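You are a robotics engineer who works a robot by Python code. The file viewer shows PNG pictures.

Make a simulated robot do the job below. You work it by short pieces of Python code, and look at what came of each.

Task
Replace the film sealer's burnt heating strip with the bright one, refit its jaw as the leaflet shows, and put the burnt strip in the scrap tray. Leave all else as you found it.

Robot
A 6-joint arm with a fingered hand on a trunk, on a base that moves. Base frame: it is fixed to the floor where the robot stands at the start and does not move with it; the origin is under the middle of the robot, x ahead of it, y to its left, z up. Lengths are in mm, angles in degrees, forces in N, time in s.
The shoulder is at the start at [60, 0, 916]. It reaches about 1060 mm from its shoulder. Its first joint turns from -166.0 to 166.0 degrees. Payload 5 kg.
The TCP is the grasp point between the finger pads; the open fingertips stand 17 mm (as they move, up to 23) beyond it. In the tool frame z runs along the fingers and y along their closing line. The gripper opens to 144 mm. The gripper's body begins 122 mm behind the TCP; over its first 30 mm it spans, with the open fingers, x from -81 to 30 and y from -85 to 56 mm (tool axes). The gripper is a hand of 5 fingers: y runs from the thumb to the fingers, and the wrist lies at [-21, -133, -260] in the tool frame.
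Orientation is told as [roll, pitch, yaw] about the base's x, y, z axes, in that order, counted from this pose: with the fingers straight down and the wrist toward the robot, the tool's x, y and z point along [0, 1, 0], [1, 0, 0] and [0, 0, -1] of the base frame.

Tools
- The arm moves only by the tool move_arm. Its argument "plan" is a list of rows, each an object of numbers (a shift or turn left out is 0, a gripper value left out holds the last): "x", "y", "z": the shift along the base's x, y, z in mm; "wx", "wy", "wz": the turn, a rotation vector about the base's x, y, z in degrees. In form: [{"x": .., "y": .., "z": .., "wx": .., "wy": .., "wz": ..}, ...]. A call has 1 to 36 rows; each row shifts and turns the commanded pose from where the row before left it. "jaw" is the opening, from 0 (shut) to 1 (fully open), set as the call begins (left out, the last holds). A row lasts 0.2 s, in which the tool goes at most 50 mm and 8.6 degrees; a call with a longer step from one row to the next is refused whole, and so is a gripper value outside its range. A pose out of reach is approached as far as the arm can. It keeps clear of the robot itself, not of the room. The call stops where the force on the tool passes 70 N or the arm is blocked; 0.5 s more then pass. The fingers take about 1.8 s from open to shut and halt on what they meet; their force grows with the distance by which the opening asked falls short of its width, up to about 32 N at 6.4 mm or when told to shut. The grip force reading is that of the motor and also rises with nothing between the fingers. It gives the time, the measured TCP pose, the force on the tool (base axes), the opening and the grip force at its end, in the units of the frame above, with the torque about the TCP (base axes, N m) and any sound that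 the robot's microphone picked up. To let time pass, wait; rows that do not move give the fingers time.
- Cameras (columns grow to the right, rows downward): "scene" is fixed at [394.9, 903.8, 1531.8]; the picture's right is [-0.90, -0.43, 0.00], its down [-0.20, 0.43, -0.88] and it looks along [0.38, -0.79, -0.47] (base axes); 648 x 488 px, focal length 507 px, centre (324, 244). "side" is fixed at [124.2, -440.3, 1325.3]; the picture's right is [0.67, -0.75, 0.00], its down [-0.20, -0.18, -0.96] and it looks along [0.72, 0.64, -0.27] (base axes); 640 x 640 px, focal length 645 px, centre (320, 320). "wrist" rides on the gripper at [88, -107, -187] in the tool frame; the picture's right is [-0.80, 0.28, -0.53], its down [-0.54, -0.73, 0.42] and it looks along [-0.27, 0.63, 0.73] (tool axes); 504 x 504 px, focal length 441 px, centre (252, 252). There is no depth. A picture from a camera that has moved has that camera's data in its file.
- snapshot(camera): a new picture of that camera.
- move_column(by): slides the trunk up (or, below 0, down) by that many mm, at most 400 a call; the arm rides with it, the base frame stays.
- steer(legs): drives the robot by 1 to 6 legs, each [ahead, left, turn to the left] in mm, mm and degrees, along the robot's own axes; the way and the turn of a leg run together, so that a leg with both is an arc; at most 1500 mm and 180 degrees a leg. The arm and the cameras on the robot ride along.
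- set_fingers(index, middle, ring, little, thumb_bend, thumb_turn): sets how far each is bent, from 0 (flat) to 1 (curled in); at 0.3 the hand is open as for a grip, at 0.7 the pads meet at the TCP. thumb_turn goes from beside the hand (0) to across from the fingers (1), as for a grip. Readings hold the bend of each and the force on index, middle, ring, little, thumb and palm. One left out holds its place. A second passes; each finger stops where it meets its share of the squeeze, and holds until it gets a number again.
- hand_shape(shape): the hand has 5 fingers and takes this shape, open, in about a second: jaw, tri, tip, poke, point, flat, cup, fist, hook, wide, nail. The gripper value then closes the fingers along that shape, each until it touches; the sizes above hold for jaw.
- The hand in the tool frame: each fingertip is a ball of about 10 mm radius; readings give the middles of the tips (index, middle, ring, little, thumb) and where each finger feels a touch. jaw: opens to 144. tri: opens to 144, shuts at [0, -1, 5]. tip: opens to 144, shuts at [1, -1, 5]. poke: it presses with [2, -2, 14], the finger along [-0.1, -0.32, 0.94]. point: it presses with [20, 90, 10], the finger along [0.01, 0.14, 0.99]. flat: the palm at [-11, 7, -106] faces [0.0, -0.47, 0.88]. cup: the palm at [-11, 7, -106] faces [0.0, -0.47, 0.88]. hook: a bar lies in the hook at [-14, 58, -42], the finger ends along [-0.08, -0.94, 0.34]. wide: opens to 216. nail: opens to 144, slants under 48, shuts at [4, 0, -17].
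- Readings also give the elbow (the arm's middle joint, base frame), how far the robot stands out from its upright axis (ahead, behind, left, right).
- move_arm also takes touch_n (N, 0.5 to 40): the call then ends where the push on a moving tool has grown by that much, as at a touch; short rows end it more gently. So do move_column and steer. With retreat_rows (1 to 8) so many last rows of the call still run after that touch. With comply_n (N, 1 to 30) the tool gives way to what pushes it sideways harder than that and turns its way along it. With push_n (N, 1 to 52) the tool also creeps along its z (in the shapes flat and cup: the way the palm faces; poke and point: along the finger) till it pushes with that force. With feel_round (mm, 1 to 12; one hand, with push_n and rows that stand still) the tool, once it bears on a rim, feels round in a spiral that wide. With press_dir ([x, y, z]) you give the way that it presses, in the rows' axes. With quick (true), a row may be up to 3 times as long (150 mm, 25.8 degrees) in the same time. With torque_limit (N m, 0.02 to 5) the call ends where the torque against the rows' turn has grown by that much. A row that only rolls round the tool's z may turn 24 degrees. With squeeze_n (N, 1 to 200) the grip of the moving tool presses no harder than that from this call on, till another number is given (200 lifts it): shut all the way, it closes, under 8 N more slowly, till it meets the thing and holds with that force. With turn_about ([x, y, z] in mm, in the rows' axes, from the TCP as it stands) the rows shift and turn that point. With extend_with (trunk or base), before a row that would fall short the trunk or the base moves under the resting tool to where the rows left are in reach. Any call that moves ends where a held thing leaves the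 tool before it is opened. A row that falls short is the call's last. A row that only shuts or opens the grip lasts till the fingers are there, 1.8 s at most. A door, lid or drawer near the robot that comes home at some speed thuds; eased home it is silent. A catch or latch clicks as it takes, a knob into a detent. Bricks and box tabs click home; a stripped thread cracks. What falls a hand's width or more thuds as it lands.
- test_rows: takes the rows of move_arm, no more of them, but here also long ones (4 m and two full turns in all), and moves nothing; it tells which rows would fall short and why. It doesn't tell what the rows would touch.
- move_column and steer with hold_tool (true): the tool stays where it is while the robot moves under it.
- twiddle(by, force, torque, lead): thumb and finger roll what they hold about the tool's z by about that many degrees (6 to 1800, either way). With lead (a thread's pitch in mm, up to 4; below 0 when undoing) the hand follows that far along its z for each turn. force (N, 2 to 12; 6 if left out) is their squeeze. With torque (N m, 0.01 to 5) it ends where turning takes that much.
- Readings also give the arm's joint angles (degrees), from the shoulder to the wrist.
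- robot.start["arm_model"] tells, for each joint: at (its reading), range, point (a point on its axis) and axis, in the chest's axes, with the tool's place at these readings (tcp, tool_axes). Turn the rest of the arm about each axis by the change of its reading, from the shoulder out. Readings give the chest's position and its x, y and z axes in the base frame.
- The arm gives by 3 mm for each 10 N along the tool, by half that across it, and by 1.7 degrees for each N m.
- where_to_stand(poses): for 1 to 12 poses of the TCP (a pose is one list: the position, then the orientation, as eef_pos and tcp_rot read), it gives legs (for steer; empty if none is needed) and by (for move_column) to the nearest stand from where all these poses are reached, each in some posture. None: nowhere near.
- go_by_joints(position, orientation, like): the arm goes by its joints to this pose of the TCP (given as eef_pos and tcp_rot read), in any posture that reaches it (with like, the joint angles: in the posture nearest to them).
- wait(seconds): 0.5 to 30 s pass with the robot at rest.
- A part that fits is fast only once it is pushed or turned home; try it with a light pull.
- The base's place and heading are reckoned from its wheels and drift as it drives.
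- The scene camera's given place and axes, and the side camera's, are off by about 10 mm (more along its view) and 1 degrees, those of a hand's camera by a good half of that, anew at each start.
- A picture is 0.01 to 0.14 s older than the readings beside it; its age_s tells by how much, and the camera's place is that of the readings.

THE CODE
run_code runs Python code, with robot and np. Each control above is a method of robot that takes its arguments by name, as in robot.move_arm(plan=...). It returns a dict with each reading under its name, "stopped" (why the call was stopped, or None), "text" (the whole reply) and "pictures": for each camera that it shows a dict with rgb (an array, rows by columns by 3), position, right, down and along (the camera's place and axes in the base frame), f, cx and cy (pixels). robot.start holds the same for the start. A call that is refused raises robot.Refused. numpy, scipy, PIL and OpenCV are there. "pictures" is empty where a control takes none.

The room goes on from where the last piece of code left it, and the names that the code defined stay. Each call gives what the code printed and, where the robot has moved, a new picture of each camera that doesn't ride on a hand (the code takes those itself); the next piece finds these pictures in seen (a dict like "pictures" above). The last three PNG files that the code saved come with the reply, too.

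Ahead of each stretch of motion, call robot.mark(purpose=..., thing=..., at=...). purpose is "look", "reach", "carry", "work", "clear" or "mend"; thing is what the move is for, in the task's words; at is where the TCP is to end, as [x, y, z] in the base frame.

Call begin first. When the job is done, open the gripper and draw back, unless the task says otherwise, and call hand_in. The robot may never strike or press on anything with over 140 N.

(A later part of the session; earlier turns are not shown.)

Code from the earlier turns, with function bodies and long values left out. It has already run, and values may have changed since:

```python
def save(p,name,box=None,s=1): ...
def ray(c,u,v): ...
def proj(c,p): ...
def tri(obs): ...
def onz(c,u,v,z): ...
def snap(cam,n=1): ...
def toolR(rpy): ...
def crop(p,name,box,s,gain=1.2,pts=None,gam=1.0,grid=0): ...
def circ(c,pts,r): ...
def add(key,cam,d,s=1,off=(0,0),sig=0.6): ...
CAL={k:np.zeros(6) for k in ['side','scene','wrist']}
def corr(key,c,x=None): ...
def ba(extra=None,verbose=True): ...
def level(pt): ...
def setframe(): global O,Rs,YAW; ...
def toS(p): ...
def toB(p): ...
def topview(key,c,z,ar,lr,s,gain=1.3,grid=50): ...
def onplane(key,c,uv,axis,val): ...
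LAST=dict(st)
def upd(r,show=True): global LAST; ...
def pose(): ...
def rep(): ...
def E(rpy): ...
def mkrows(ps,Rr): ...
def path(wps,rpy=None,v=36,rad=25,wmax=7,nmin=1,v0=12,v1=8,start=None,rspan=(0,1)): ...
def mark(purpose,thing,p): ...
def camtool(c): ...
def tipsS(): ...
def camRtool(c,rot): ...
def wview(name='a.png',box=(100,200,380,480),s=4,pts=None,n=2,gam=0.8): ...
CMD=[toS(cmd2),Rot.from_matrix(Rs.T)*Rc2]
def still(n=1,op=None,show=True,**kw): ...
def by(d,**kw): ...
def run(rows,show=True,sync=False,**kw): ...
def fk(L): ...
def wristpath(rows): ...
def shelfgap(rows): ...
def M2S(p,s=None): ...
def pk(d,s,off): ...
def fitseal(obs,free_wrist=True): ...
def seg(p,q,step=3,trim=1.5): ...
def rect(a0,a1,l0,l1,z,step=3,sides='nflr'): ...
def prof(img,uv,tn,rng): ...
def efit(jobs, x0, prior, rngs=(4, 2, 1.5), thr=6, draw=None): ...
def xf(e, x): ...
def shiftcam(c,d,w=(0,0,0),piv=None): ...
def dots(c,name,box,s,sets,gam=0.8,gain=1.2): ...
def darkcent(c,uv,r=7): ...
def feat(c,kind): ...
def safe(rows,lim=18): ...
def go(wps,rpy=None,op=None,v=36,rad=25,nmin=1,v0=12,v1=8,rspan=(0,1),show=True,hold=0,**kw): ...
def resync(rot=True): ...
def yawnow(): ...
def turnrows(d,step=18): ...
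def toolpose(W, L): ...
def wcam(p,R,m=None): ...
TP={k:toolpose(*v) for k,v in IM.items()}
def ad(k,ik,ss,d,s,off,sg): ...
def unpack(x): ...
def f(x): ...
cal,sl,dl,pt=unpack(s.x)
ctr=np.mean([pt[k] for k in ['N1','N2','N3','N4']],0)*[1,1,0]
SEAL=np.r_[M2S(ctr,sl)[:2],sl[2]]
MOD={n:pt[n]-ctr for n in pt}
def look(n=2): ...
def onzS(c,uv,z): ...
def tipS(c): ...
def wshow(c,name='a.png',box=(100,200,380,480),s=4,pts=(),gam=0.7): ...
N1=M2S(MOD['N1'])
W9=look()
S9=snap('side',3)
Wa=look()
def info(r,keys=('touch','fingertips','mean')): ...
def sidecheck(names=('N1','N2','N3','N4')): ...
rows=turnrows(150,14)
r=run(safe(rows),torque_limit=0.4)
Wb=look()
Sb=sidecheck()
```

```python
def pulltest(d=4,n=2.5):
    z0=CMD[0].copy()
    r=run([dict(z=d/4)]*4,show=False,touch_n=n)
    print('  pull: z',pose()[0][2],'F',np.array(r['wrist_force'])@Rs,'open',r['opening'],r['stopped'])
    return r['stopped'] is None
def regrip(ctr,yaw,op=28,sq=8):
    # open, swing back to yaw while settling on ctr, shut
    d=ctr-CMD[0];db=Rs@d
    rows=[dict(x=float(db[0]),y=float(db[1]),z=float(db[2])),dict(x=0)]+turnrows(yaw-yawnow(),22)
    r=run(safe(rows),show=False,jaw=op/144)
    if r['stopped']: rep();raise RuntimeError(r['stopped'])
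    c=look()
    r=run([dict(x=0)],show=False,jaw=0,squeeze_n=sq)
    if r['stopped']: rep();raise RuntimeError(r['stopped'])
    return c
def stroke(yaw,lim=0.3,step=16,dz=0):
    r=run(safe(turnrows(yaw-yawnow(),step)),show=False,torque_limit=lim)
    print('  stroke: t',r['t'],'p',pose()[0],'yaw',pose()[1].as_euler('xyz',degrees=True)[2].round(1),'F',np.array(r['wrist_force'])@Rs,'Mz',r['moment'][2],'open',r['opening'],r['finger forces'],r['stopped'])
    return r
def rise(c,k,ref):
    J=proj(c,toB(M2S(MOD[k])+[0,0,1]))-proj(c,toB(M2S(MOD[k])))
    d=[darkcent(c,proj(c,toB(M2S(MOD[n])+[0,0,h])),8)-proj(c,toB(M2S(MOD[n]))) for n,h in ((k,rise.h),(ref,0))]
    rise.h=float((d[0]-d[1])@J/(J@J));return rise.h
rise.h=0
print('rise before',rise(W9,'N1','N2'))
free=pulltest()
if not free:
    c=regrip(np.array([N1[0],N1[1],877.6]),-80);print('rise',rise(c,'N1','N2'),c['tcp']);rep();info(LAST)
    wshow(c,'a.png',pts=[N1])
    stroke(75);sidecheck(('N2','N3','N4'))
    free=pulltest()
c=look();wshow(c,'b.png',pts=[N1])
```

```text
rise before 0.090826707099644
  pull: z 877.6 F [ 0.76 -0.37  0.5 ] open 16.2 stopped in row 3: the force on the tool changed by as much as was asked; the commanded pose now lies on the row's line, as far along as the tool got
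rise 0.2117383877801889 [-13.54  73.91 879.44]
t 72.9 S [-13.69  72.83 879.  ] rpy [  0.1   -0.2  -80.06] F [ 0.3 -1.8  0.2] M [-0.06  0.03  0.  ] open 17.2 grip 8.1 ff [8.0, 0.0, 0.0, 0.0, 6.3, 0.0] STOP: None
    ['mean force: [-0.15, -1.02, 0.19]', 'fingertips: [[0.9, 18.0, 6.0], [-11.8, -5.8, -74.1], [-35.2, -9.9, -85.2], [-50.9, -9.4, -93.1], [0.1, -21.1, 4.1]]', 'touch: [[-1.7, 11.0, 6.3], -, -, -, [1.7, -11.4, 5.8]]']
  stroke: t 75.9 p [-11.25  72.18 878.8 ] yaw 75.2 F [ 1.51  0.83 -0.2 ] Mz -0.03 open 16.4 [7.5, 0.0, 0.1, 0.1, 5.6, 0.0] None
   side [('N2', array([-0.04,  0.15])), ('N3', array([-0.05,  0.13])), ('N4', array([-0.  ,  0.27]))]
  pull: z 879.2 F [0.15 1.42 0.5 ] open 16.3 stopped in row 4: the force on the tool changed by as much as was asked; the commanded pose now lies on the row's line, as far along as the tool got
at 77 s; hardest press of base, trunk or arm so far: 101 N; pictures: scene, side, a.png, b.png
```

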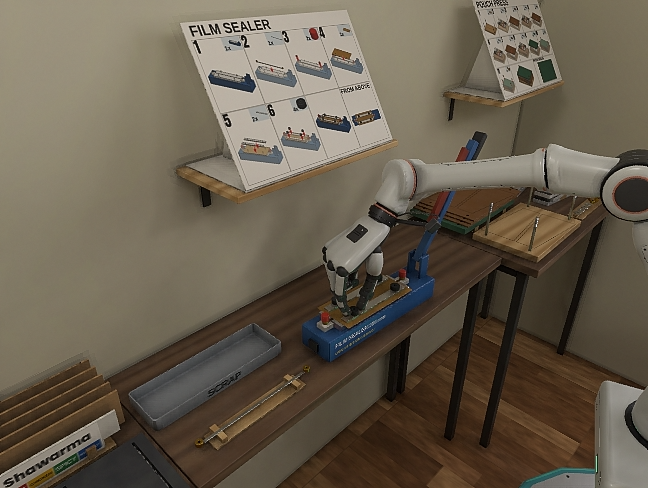

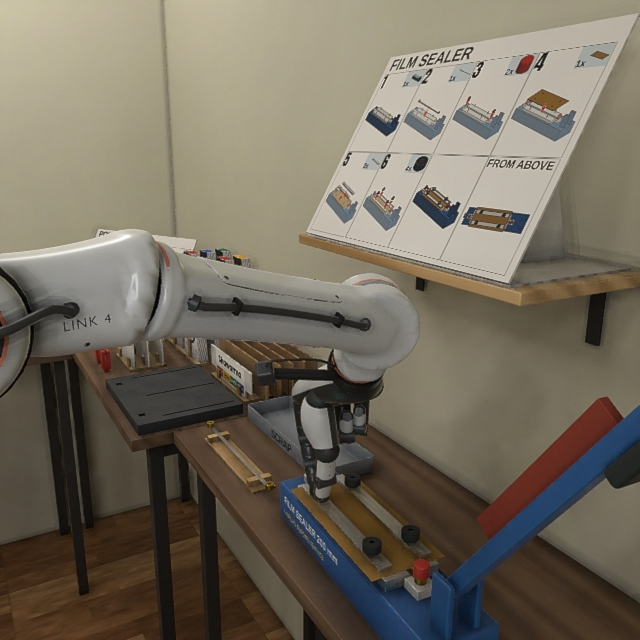

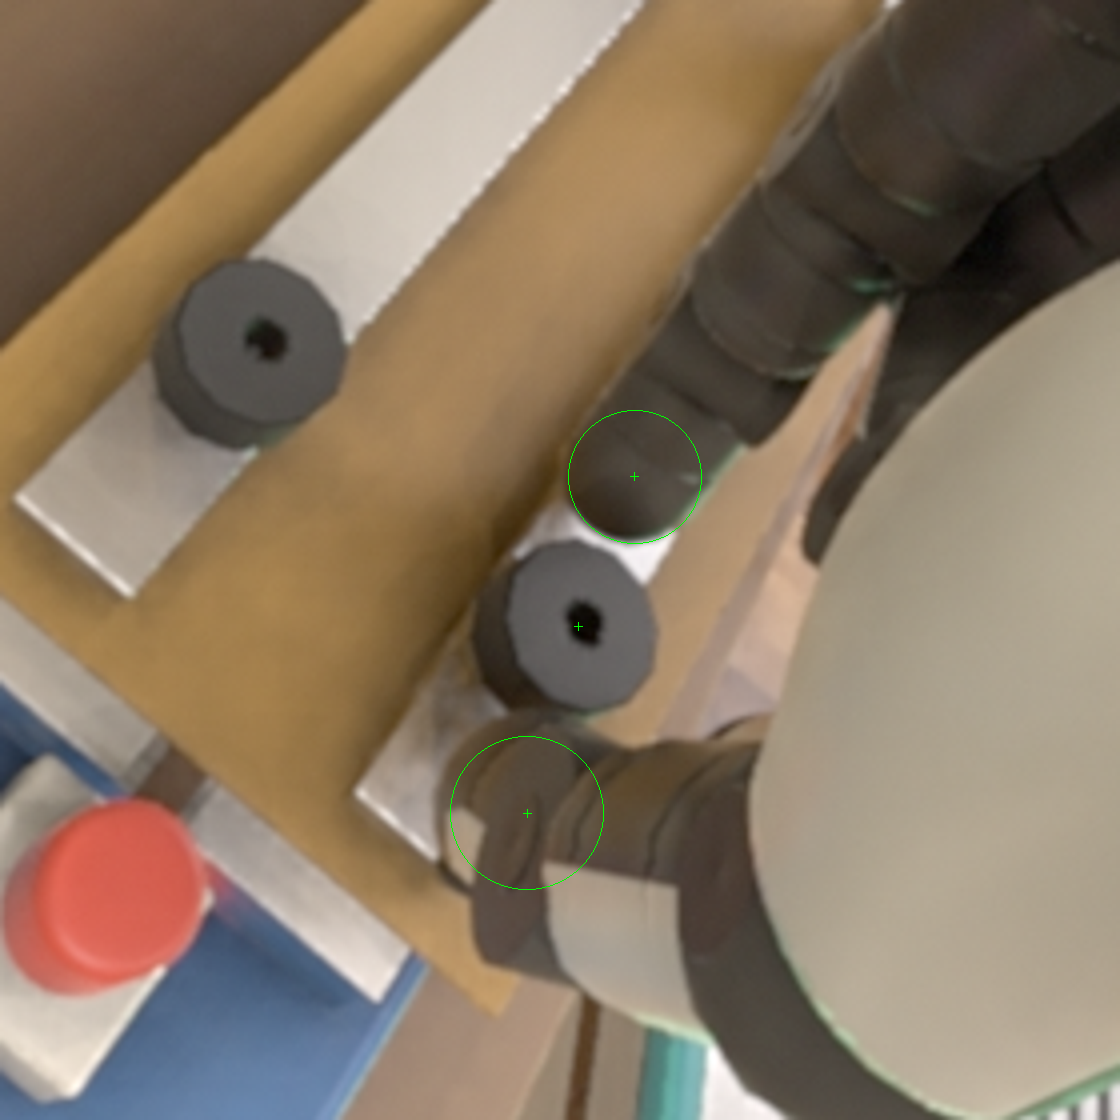

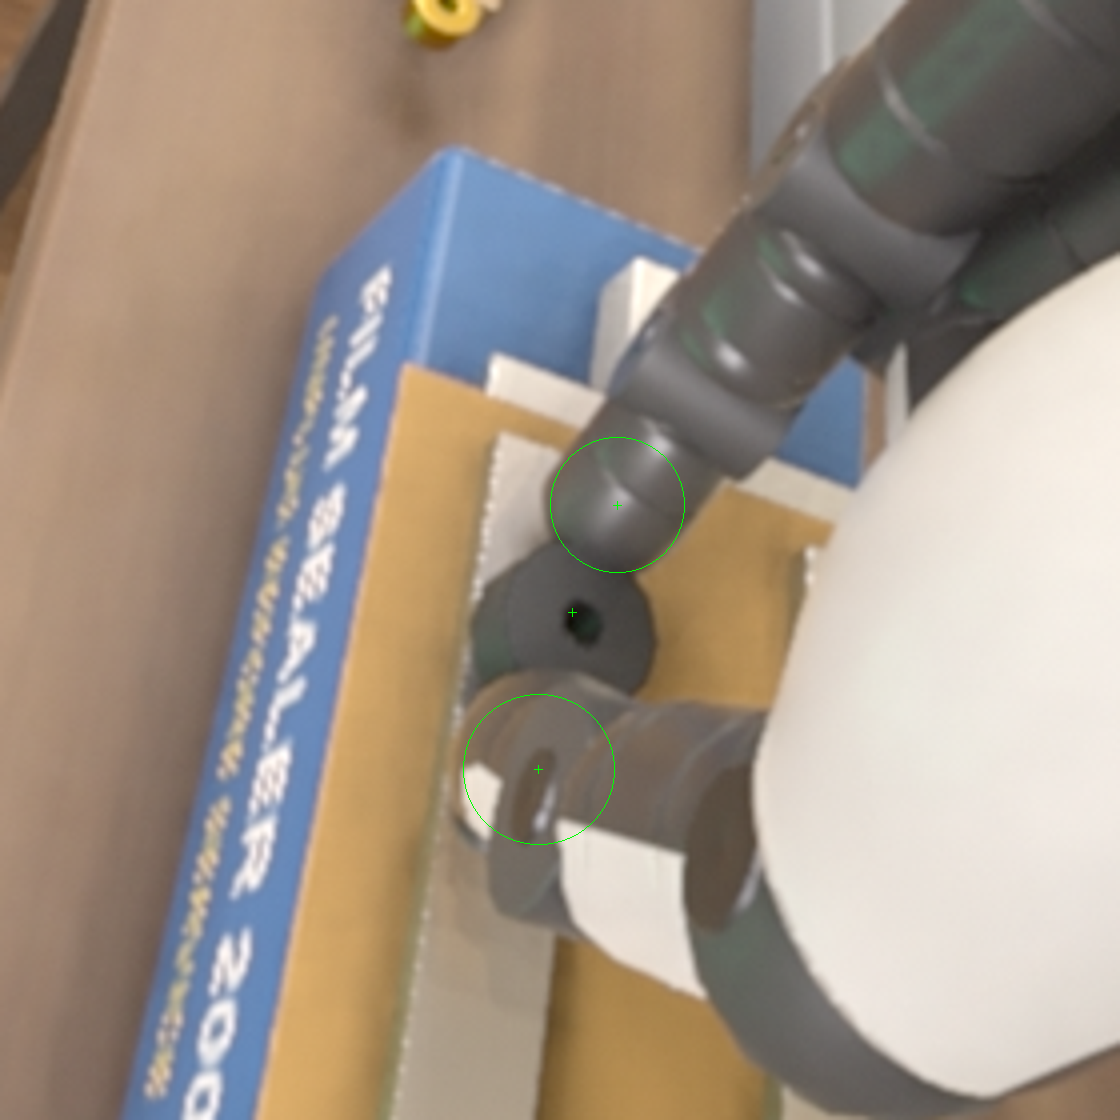

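```python
CMD[0]=np.array([N1[0],N1[1]-0.8,879.4])
c2=regrip(np.array([N1[0],N1[1],877.6]),-80);print('rise',rise(c2,'N1','N2'),c2['tcp']);rep();info(LAST)
wshow(c2,'a.png',pts=[N1])
ed2=np.vstack([rect(-35.9,-18.1,83,99.5,859.2,1.5,'fl'),rect(18.1,35.9,83,99.5,859.2,1.5,'nfl'),rect(18.1,35.9,10,55,859.2,1.5,'nf'),seg([-45,107.7,854.3],[45,107.7,854.3],2)])
for W in (W9,c2):
    fun=lambda x:(shiftcam(W,x[:3],x[3:]),xf(ed2,SEAL))
    x=efit([(W,'rgb',fun)],np.zeros(6),[2,2,.5,.01,.01,.1],thr=3);cam=fun(x)[0]
    for k in ('N1','N2'):
        p0=M2S(MOD[k]);u=darkcent(W,proj(cam,toB(p0)),9);J=proj(cam,toB(p0+[0,0,1]))-proj(cam,toB(p0));d=u-proj(cam,toB(p0))
        print(k,x[:3],efit.stat,'resid',d,'dz',d@J/(J@J))
```

```text
rise 0.5982049723600412 [-13.16  75.83 877.37]
t 81.9 S [-13.33  74.86 877.  ] rpy [  0.1    0.2  -80.06] F [-1.06 -1.53  0.6 ] M [-0.07 -0.02 -0.03] open 20.4 grip 8.1 ff [6.3, 0.0, 0.0, 0.0, 4.2, 0.0] STOP: None
    ['mean force: [0.01, -0.58, 0.81]', 'fingertips: [[1.0, 20.1, 5.8], [-11.9, -6.2, -70.4], [-34.1, -10.6, -79.9], [-50.9, -12.1, -90.3], [-0.3, -18.6, 3.5]]', 'touch: [[1.6, 13.9, 7.7], -, -, -, [-0.7, -9.9, 3.7]]']
N1 [ 0.16 -0.62  0.18] (179, 0.7430167597765364, 0.24688579614407638) resid [ 0.64 -0.23] dz 0.5940318174058206
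N2 [ 0.16 -0.62  0.18] (179, 0.7430167597765364, 0.24688579614407638) resid [0.94 0.18] dz 0.48089562371674355
N1 [-0.26  0.05  0.72] (178, 0.7528089887640449, 0.2782786239438704) resid [ 1.22 -0.56] dz 1.185374031761148
N2 [-0.26  0.05  0.72] (178, 0.7528089887640449, 0.2782786239438704) resid [0.91 0.18] dz 0.47027202564674614
at 82 s; hardest press of base, trunk or arm so far: 101 N; pictures: scene, side, a.png
```

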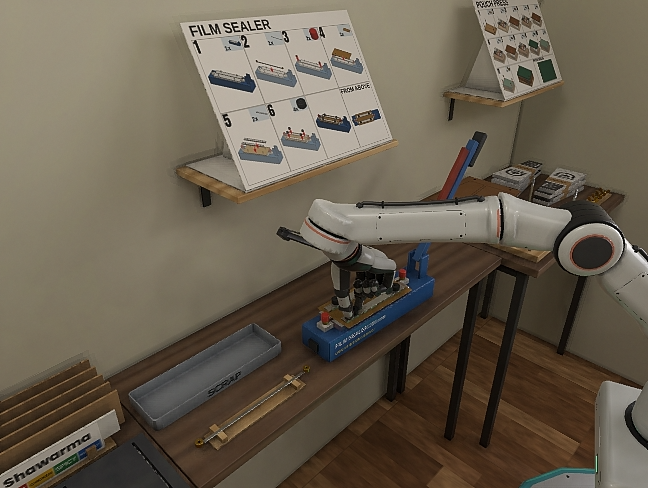

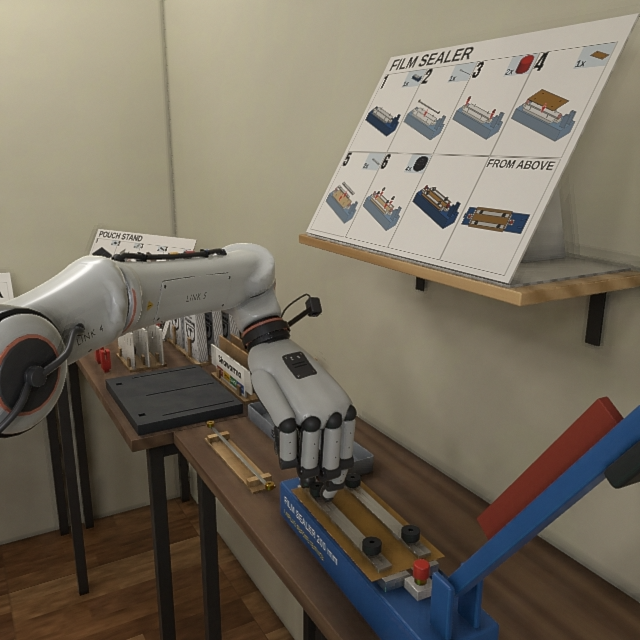

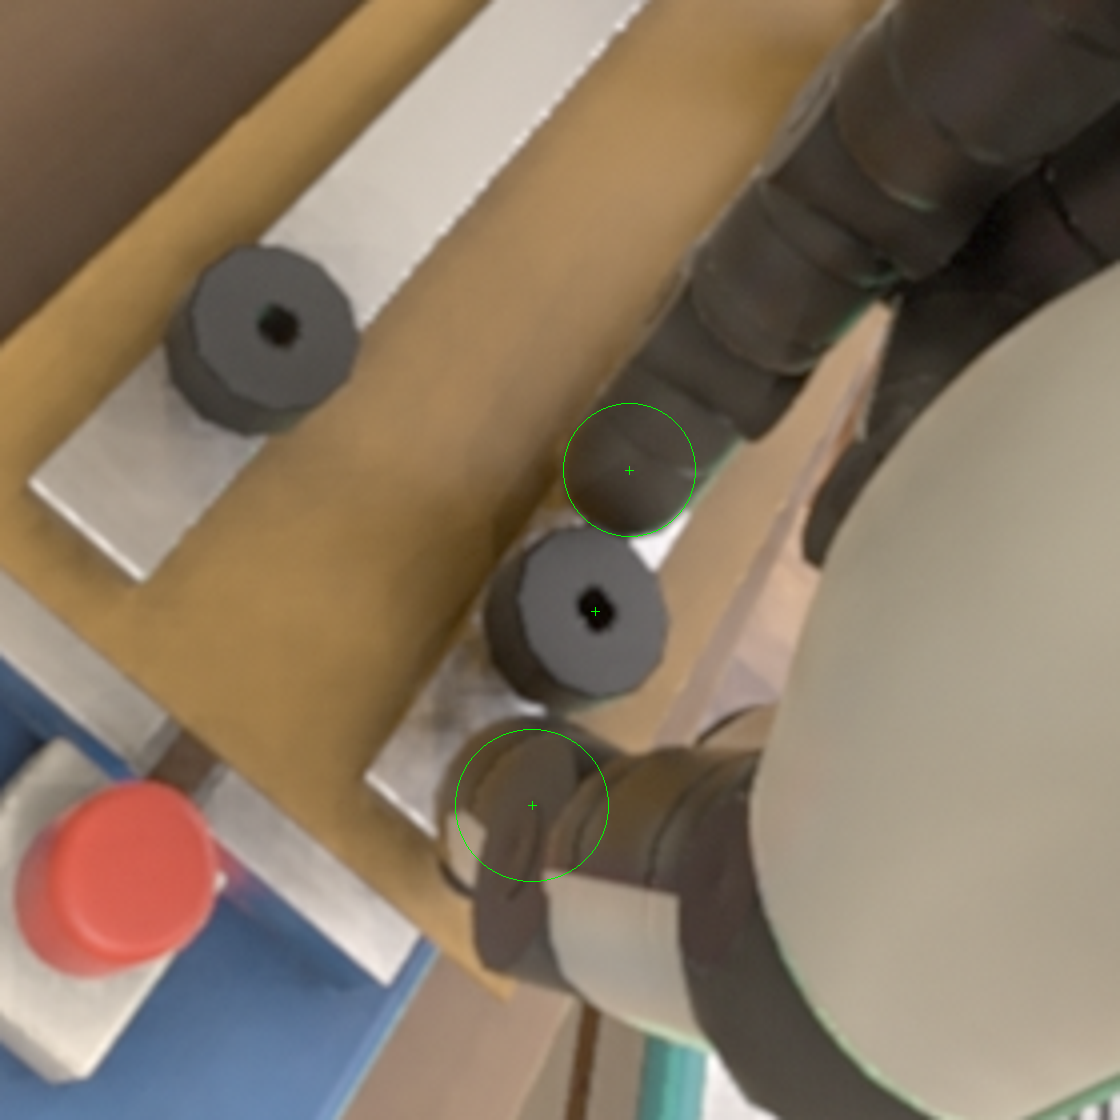

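```python
def stroke(yaw,lim=0.3,step=18,dz=1.3,hold=3,**kw):
    d=yaw-yawnow();sg=np.sign(d);n=int(np.ceil((abs(d)-16)/step))
    rows=[dict(wz=8.*sg,z=dz/2)]+[dict(wz=float((d-16*sg)/n))]*n+[dict(wz=8.*sg,z=dz/2)]+[dict(x=0)]*hold
    r=run(safe(rows),show=False,torque_limit=lim,**kw)
    F=np.array(r.get('mean force',r['wrist_force']))@Rs
    print('  stroke: t',r['t'],'p',pose()[0],'yaw',pose()[1].as_euler('xyz',degrees=True)[2].round(1),'F',F,'Mz',r['moment'][2],'open',r['opening'],r['finger forces'][::4],r['stopped'])
    return r,F
zg=877.6
for i in range(3):
    r,F=stroke(75)
    if r['stopped'] or F[2]>-1.0: break
    zg+=0.15
    c=regrip(np.array([N1[0],N1[1],zg]),-80);print('rise',rise(c,'N1','N2'),c['tcp'])
c=look();wshow(c,'a.png',pts=[N1]);sidecheck(('N2','N3','N4'));
```

```text
stroke: t 85.1 p [-13.04  74.32 879.1 ] yaw 74.9 F [-0.33 -1.64 -1.58] Mz -0.01 open 17.9 [5.6, 6.6] None
rise 0.9570553309474552 [-12.44  76.47 878.  ]
  stroke: t 93.0 p [-12.78  74.2  877.9 ] yaw 75.0 F [-0.16 -0.83 -0.82] Mz -0.05 open 16.2 [6.7, 7.1] None
   side [('N2', array([-0.01,  0.14])), ('N3', array([-0.18,  0.08])), ('N4', array([0.02, 0.28]))]
at 93 s; hardest press of base, trunk or arm so far: 101 N; pictures: scene, side, a.png
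```

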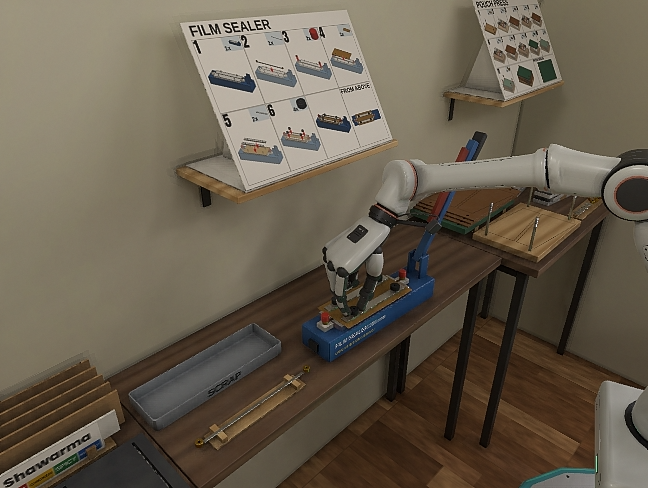

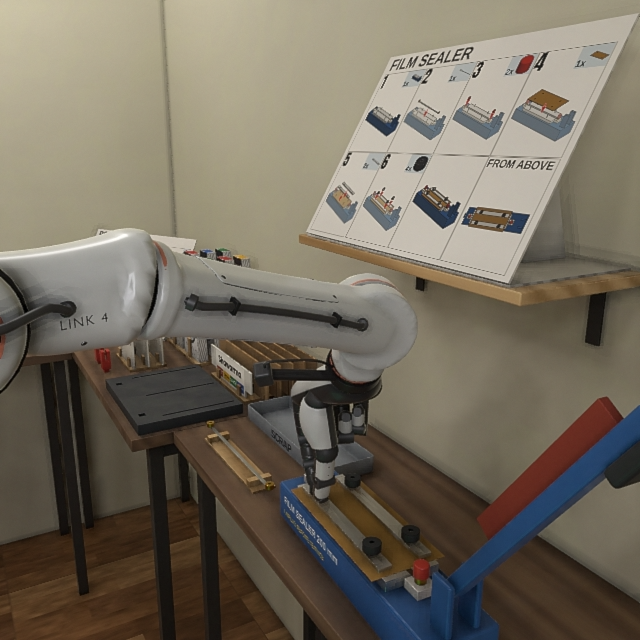

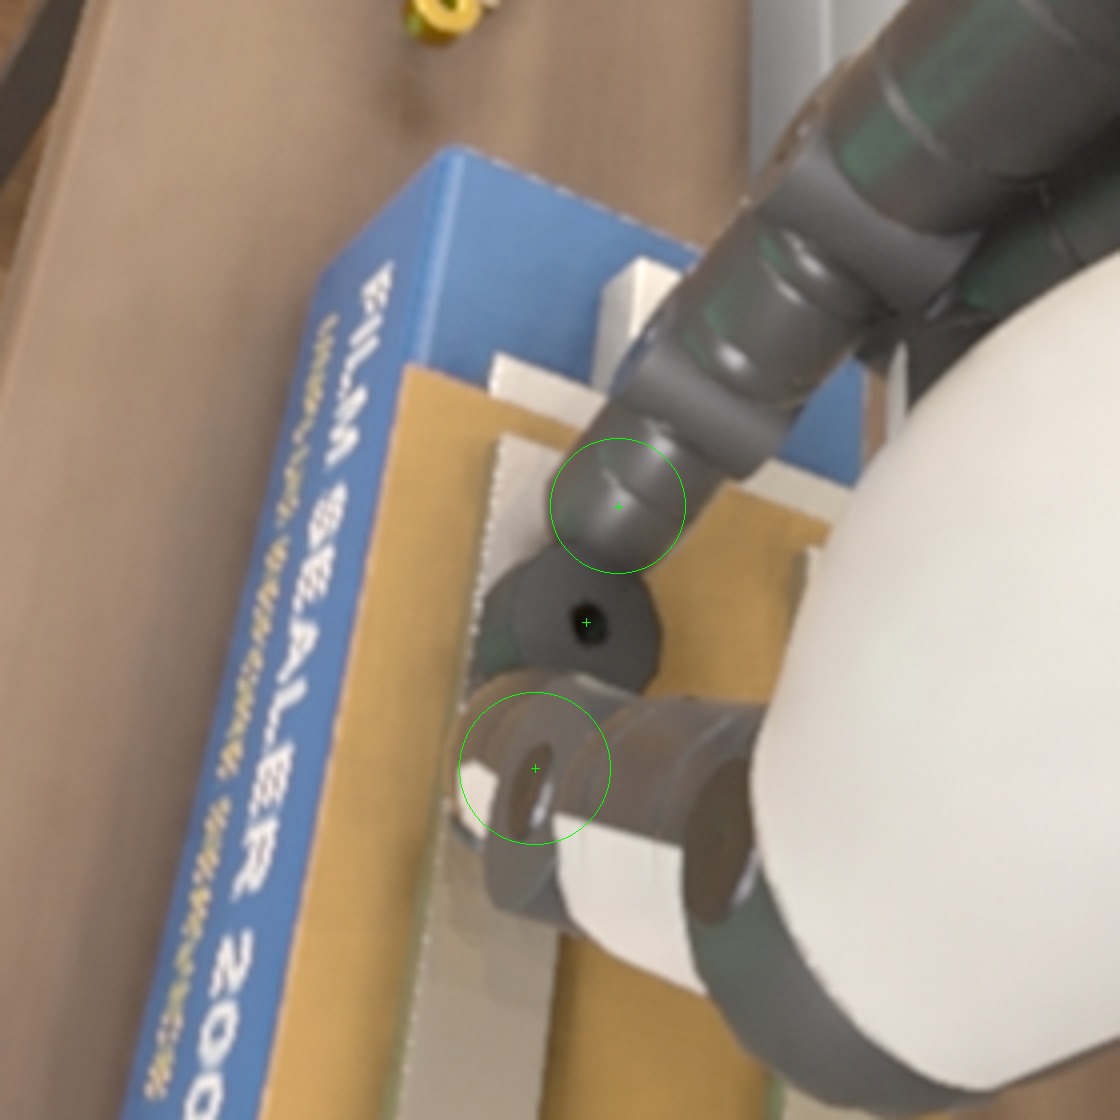

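```python
r=run([dict(z=1.5)]+[dict(x=0)]*3);info(r)
c=look();wshow(c,'a.png',pts=[N1])
```

```text
t 93.9 S [-11.29  72.91 879.7 ] rpy [-0.1  -0.1  74.84] F [ 1.42  0.17 -2.8 ] M [ 0.   -0.04 -0.02] open 16.1 grip 7.6 ff [6.5, 0.0, 0.0, 0.0, 6.6, 0.0] STOP: None
   cmd [-12.79  74.58 880.55] [ 0.  0. 75.]
    ['mean force: [0.8, -1.57, -2.74]', 'fingertips: [[1.0, 17.6, 5.5], [-11.2, -3.3, -82.9], [-34.4, -5.9, -93.1], [-52.4, -7.7, -99.2], [1.3, -20.8, 3.5]]', 'touch: [[1.1, 9.9, 6.6], -, -, -, [1.3, -11.0, 4.9]]']
at 94 s; hardest press of base, trunk or arm so far: 101 N; pictures: scene, side, a.png
```

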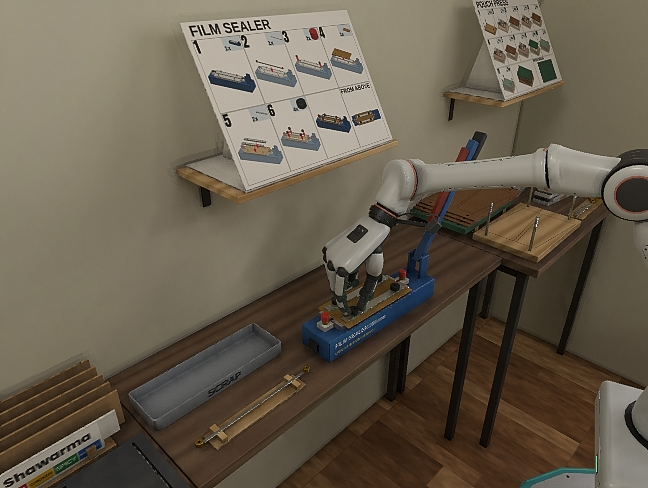

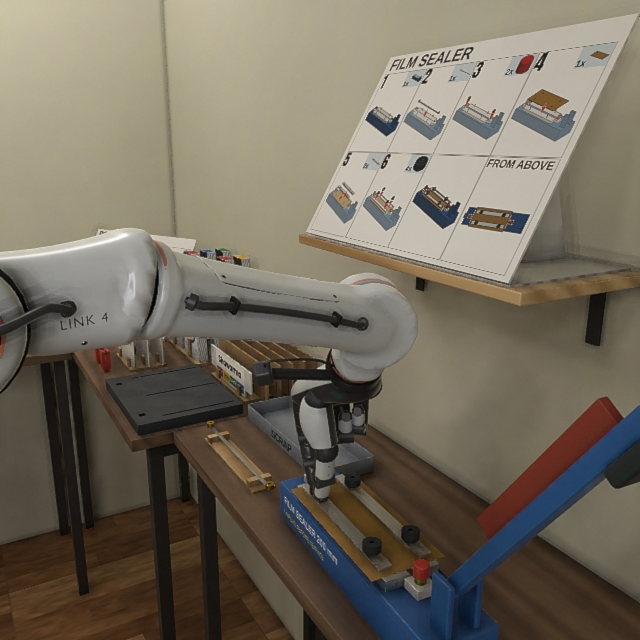

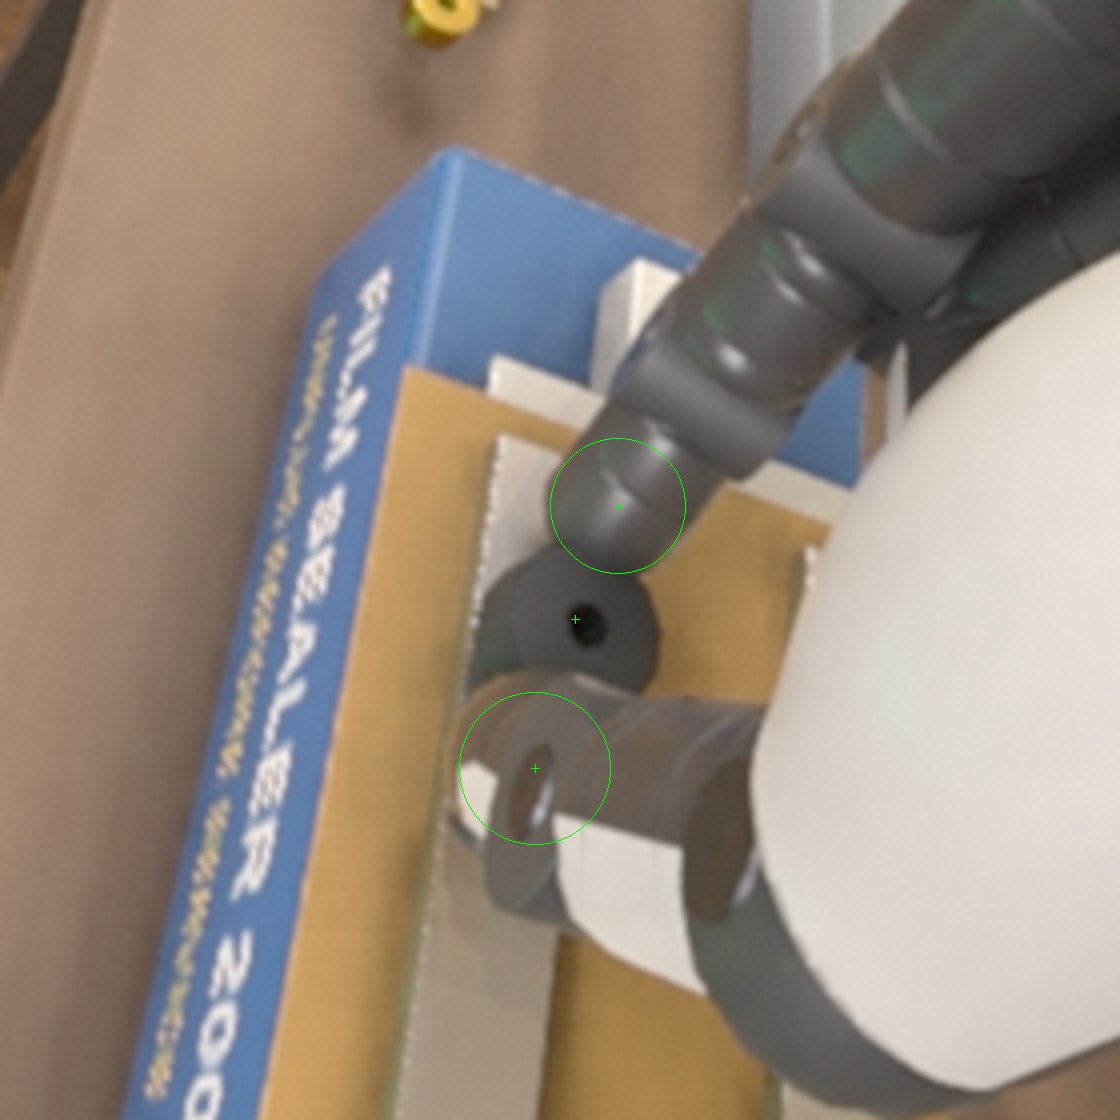

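```python
nst=4
for i in range(4):
    zg+=0.15
    c=regrip(np.array([N1[0],N1[1]-0.5,zg]),-80);print('rise',rise(c,'N1','N2'),c['tcp'])
    r,F=stroke(78,dz=2.8,step=21);nst+=1
    if r['stopped'] or F[2]>-1.0: break
c=look();wshow(c,'a.png',pts=[N1]);sidecheck(('N2','N3','N4'));print(nst)
```

```text
rise 1.174839209409194 [-12.75  75.54 878.23]
  stroke: t 101.8 p [-12.91  74.26 878.6 ] yaw 77.9 F [-0.59 -0.89 -2.13] Mz 0.0 open 19.2 [5.7, 6.3] None
rise 1.7440054036553982 [-11.29  74.91 878.07]
  stroke: t 109.8 p [-10.76  73.52 880.8 ] yaw 77.6 F [-1.21  1.17 -1.24] Mz -0.01 open 19.1 [7.0, 5.8] None
rise 2.008916178298318 [-12.42  75.74 878.18]
  stroke: t 117.7 p [-13.61  75.08 880.  ] yaw 78.1 F [ 0.72  0.11 -3.1 ] Mz -0.02 open 18.8 [6.2, 5.2] None
rise 2.2728392302792173 [-13.6   74.54 877.86]
  stroke: t 125.6 p [-12.85  74.07 878.5 ] yaw 78.2 F [ 1.35  1.32 -3.91] Mz 0.01 open 16.1 [7.0, 5.6] None
   side [('N2', array([-0.01,  0.16])), ('N3', array([-0.19,  0.1 ])), ('N4', array([-0.04,  0.27]))]
8
at 126 s; hardest press of base, trunk or arm so far: 101 N; pictures: scene, side, a.png
```

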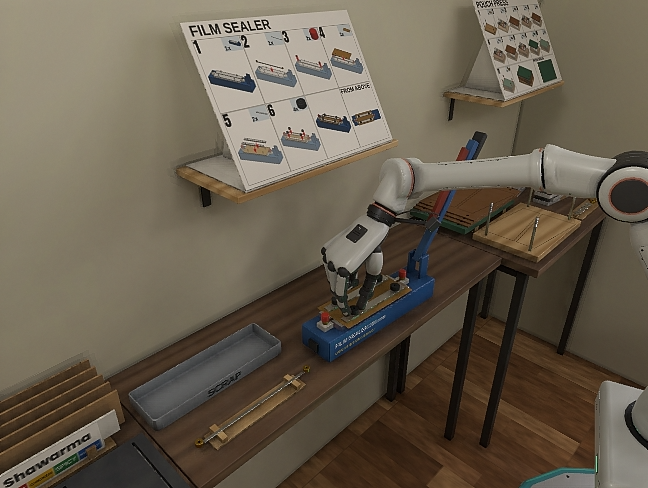

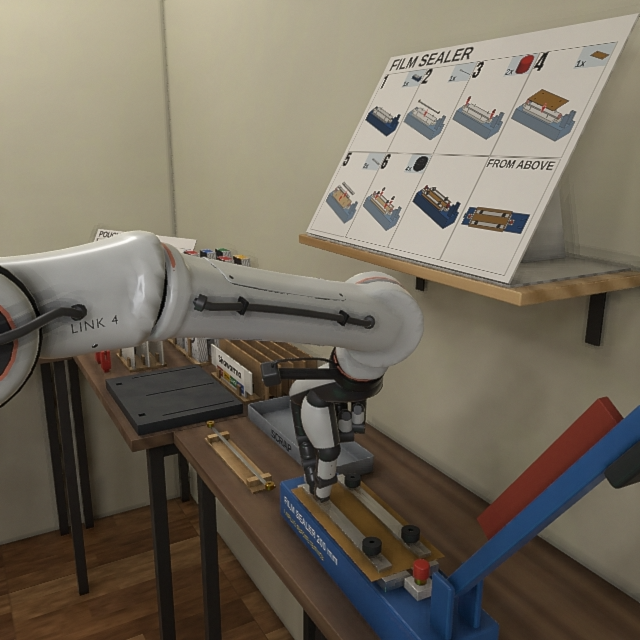

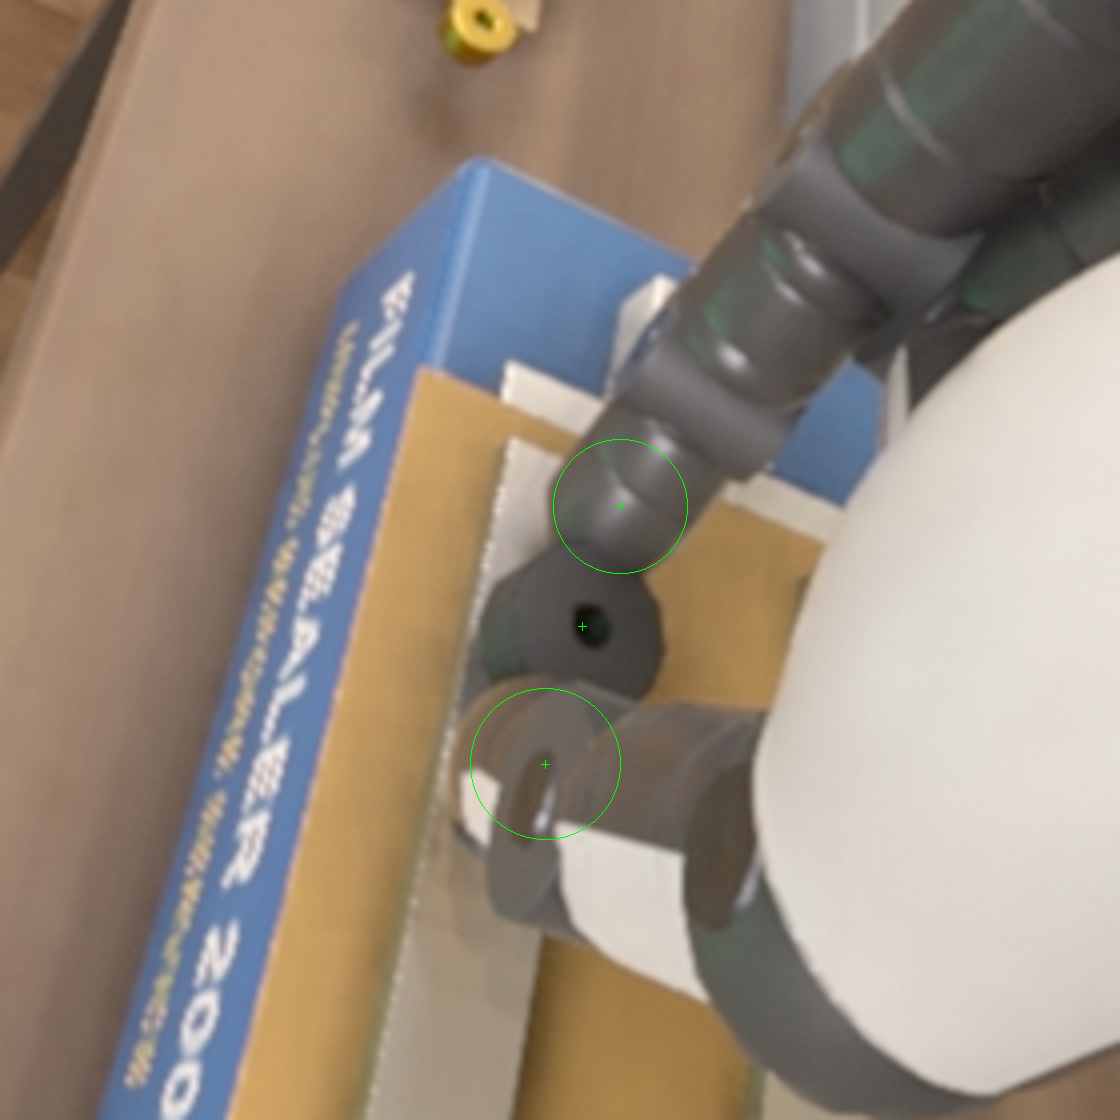

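```python
for i in range(6):
    zg+=0.15
    c=regrip(np.array([N1[0],N1[1]-0.5,zg]),-80);print('rise',rise(c,'N1','N2'),c['tcp'])
    r,F=stroke(78,dz=2.8,step=21);nst+=1
    if r['stopped'] or F[2]>-1.0: break
wshow(c,'b.png',pts=[N1])
c=look();wshow(c,'a.png',pts=[N1]);sidecheck(('N2','N3','N4'));print(nst)
```

```text
rise 2.5013588276139562 [-12.46  74.98 879.35]
  stroke: t 133.6 p [-13.64  73.91 880.3 ] yaw 78.1 F [ 2.56  1.78 -3.51] Mz -0.02 open 18.5 [7.3, 5.2] None
rise 2.8741793106875866 [-14.05  75.27 879.02]
  stroke: t 141.7 p [-11.65  74.27 881.6 ] yaw 78.0 F [ 0.04 -0.12 -0.1 ] Mz -0.01 open 15.3 [3.0, 2.9] None
   side [('N2', array([0.01, 0.16])), ('N3', array([-0.27,  0.09])), ('N4', array([0.  , 0.26]))]
10
at 142 s; hardest press of base, trunk or arm so far: 101 N; pictures: scene, side, b.png, a.png
```

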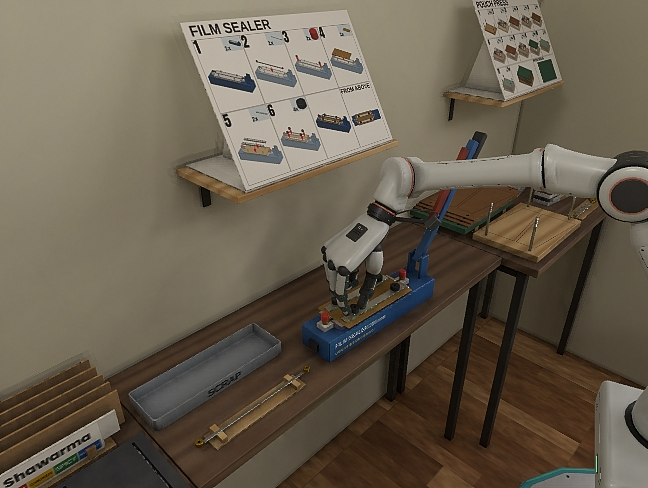

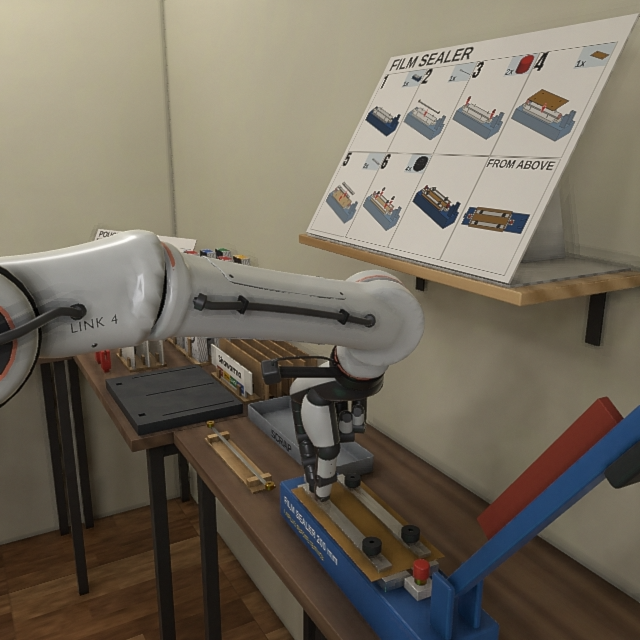

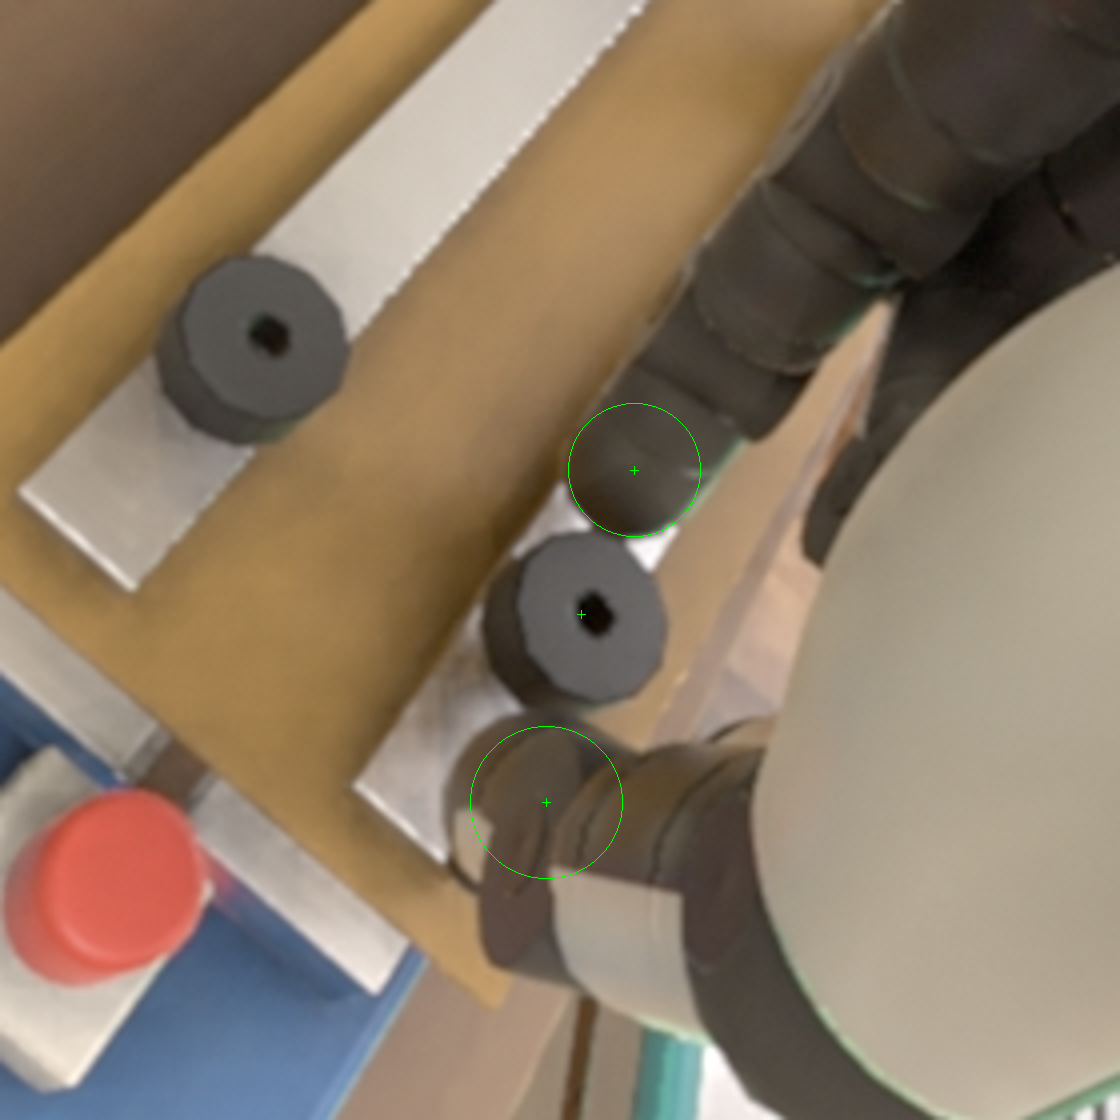

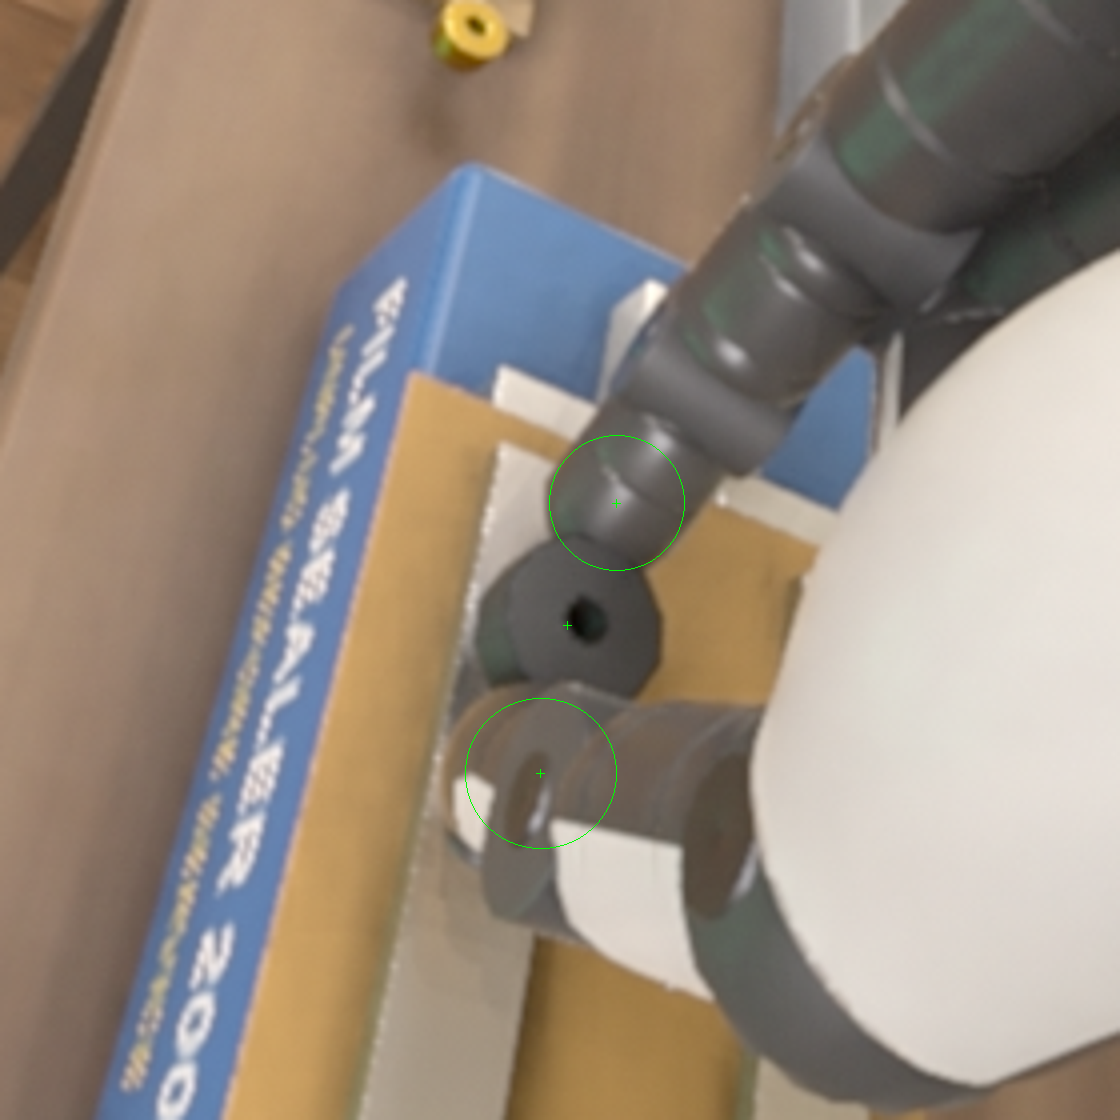

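```python
mark('carry','black nut, front left',[132,70,804])
r=by([0,0,20],v=8,v0=3,v1=6,touch_n=4);info(r)
c=look();wshow(c,'a.png',pts=[N1]);print(c['tcp'],darkcent(c,(247,355),8))
S=snap('side',3);crop(S,'b.png',(280,440,370,520),12,gam=0.7)
C=snap('scene',3);crop(C,'c.png',(320,270,400,340),12,gam=0.7)
```

```text
t 143.0 S [-11.22  72.72 901.6 ] rpy [-0.   -0.1  78.04] F [0.09 0.66 0.2 ] M [ 0.01  0.   -0.01] open 15.3 grip 3.4 ff [3.0, 0.0, 0.1, 0.0, 2.9, 0.0] STOP: None
   cmd [-12.79  74.08 901.45] [ 0.  0. 78.]
    ['fingertips: [[1.3, 17.9, 5.5], [-12.3, -4.9, -78.8], [-35.9, -8.1, -89.0], [-52.8, -9.3, -97.3], [-0.1, -20.5, 4.6]]', 'touch: [[2.7, 9.8, 6.1], -, -, -, [0.1, -12.2, 4.7]]']
[-11.75  74.14 902.06] [247.07 355.4 ]
at 143 s; hardest press of base, trunk or arm so far: 101 N; pictures: scene, side, a.png, b.png, c.png
```

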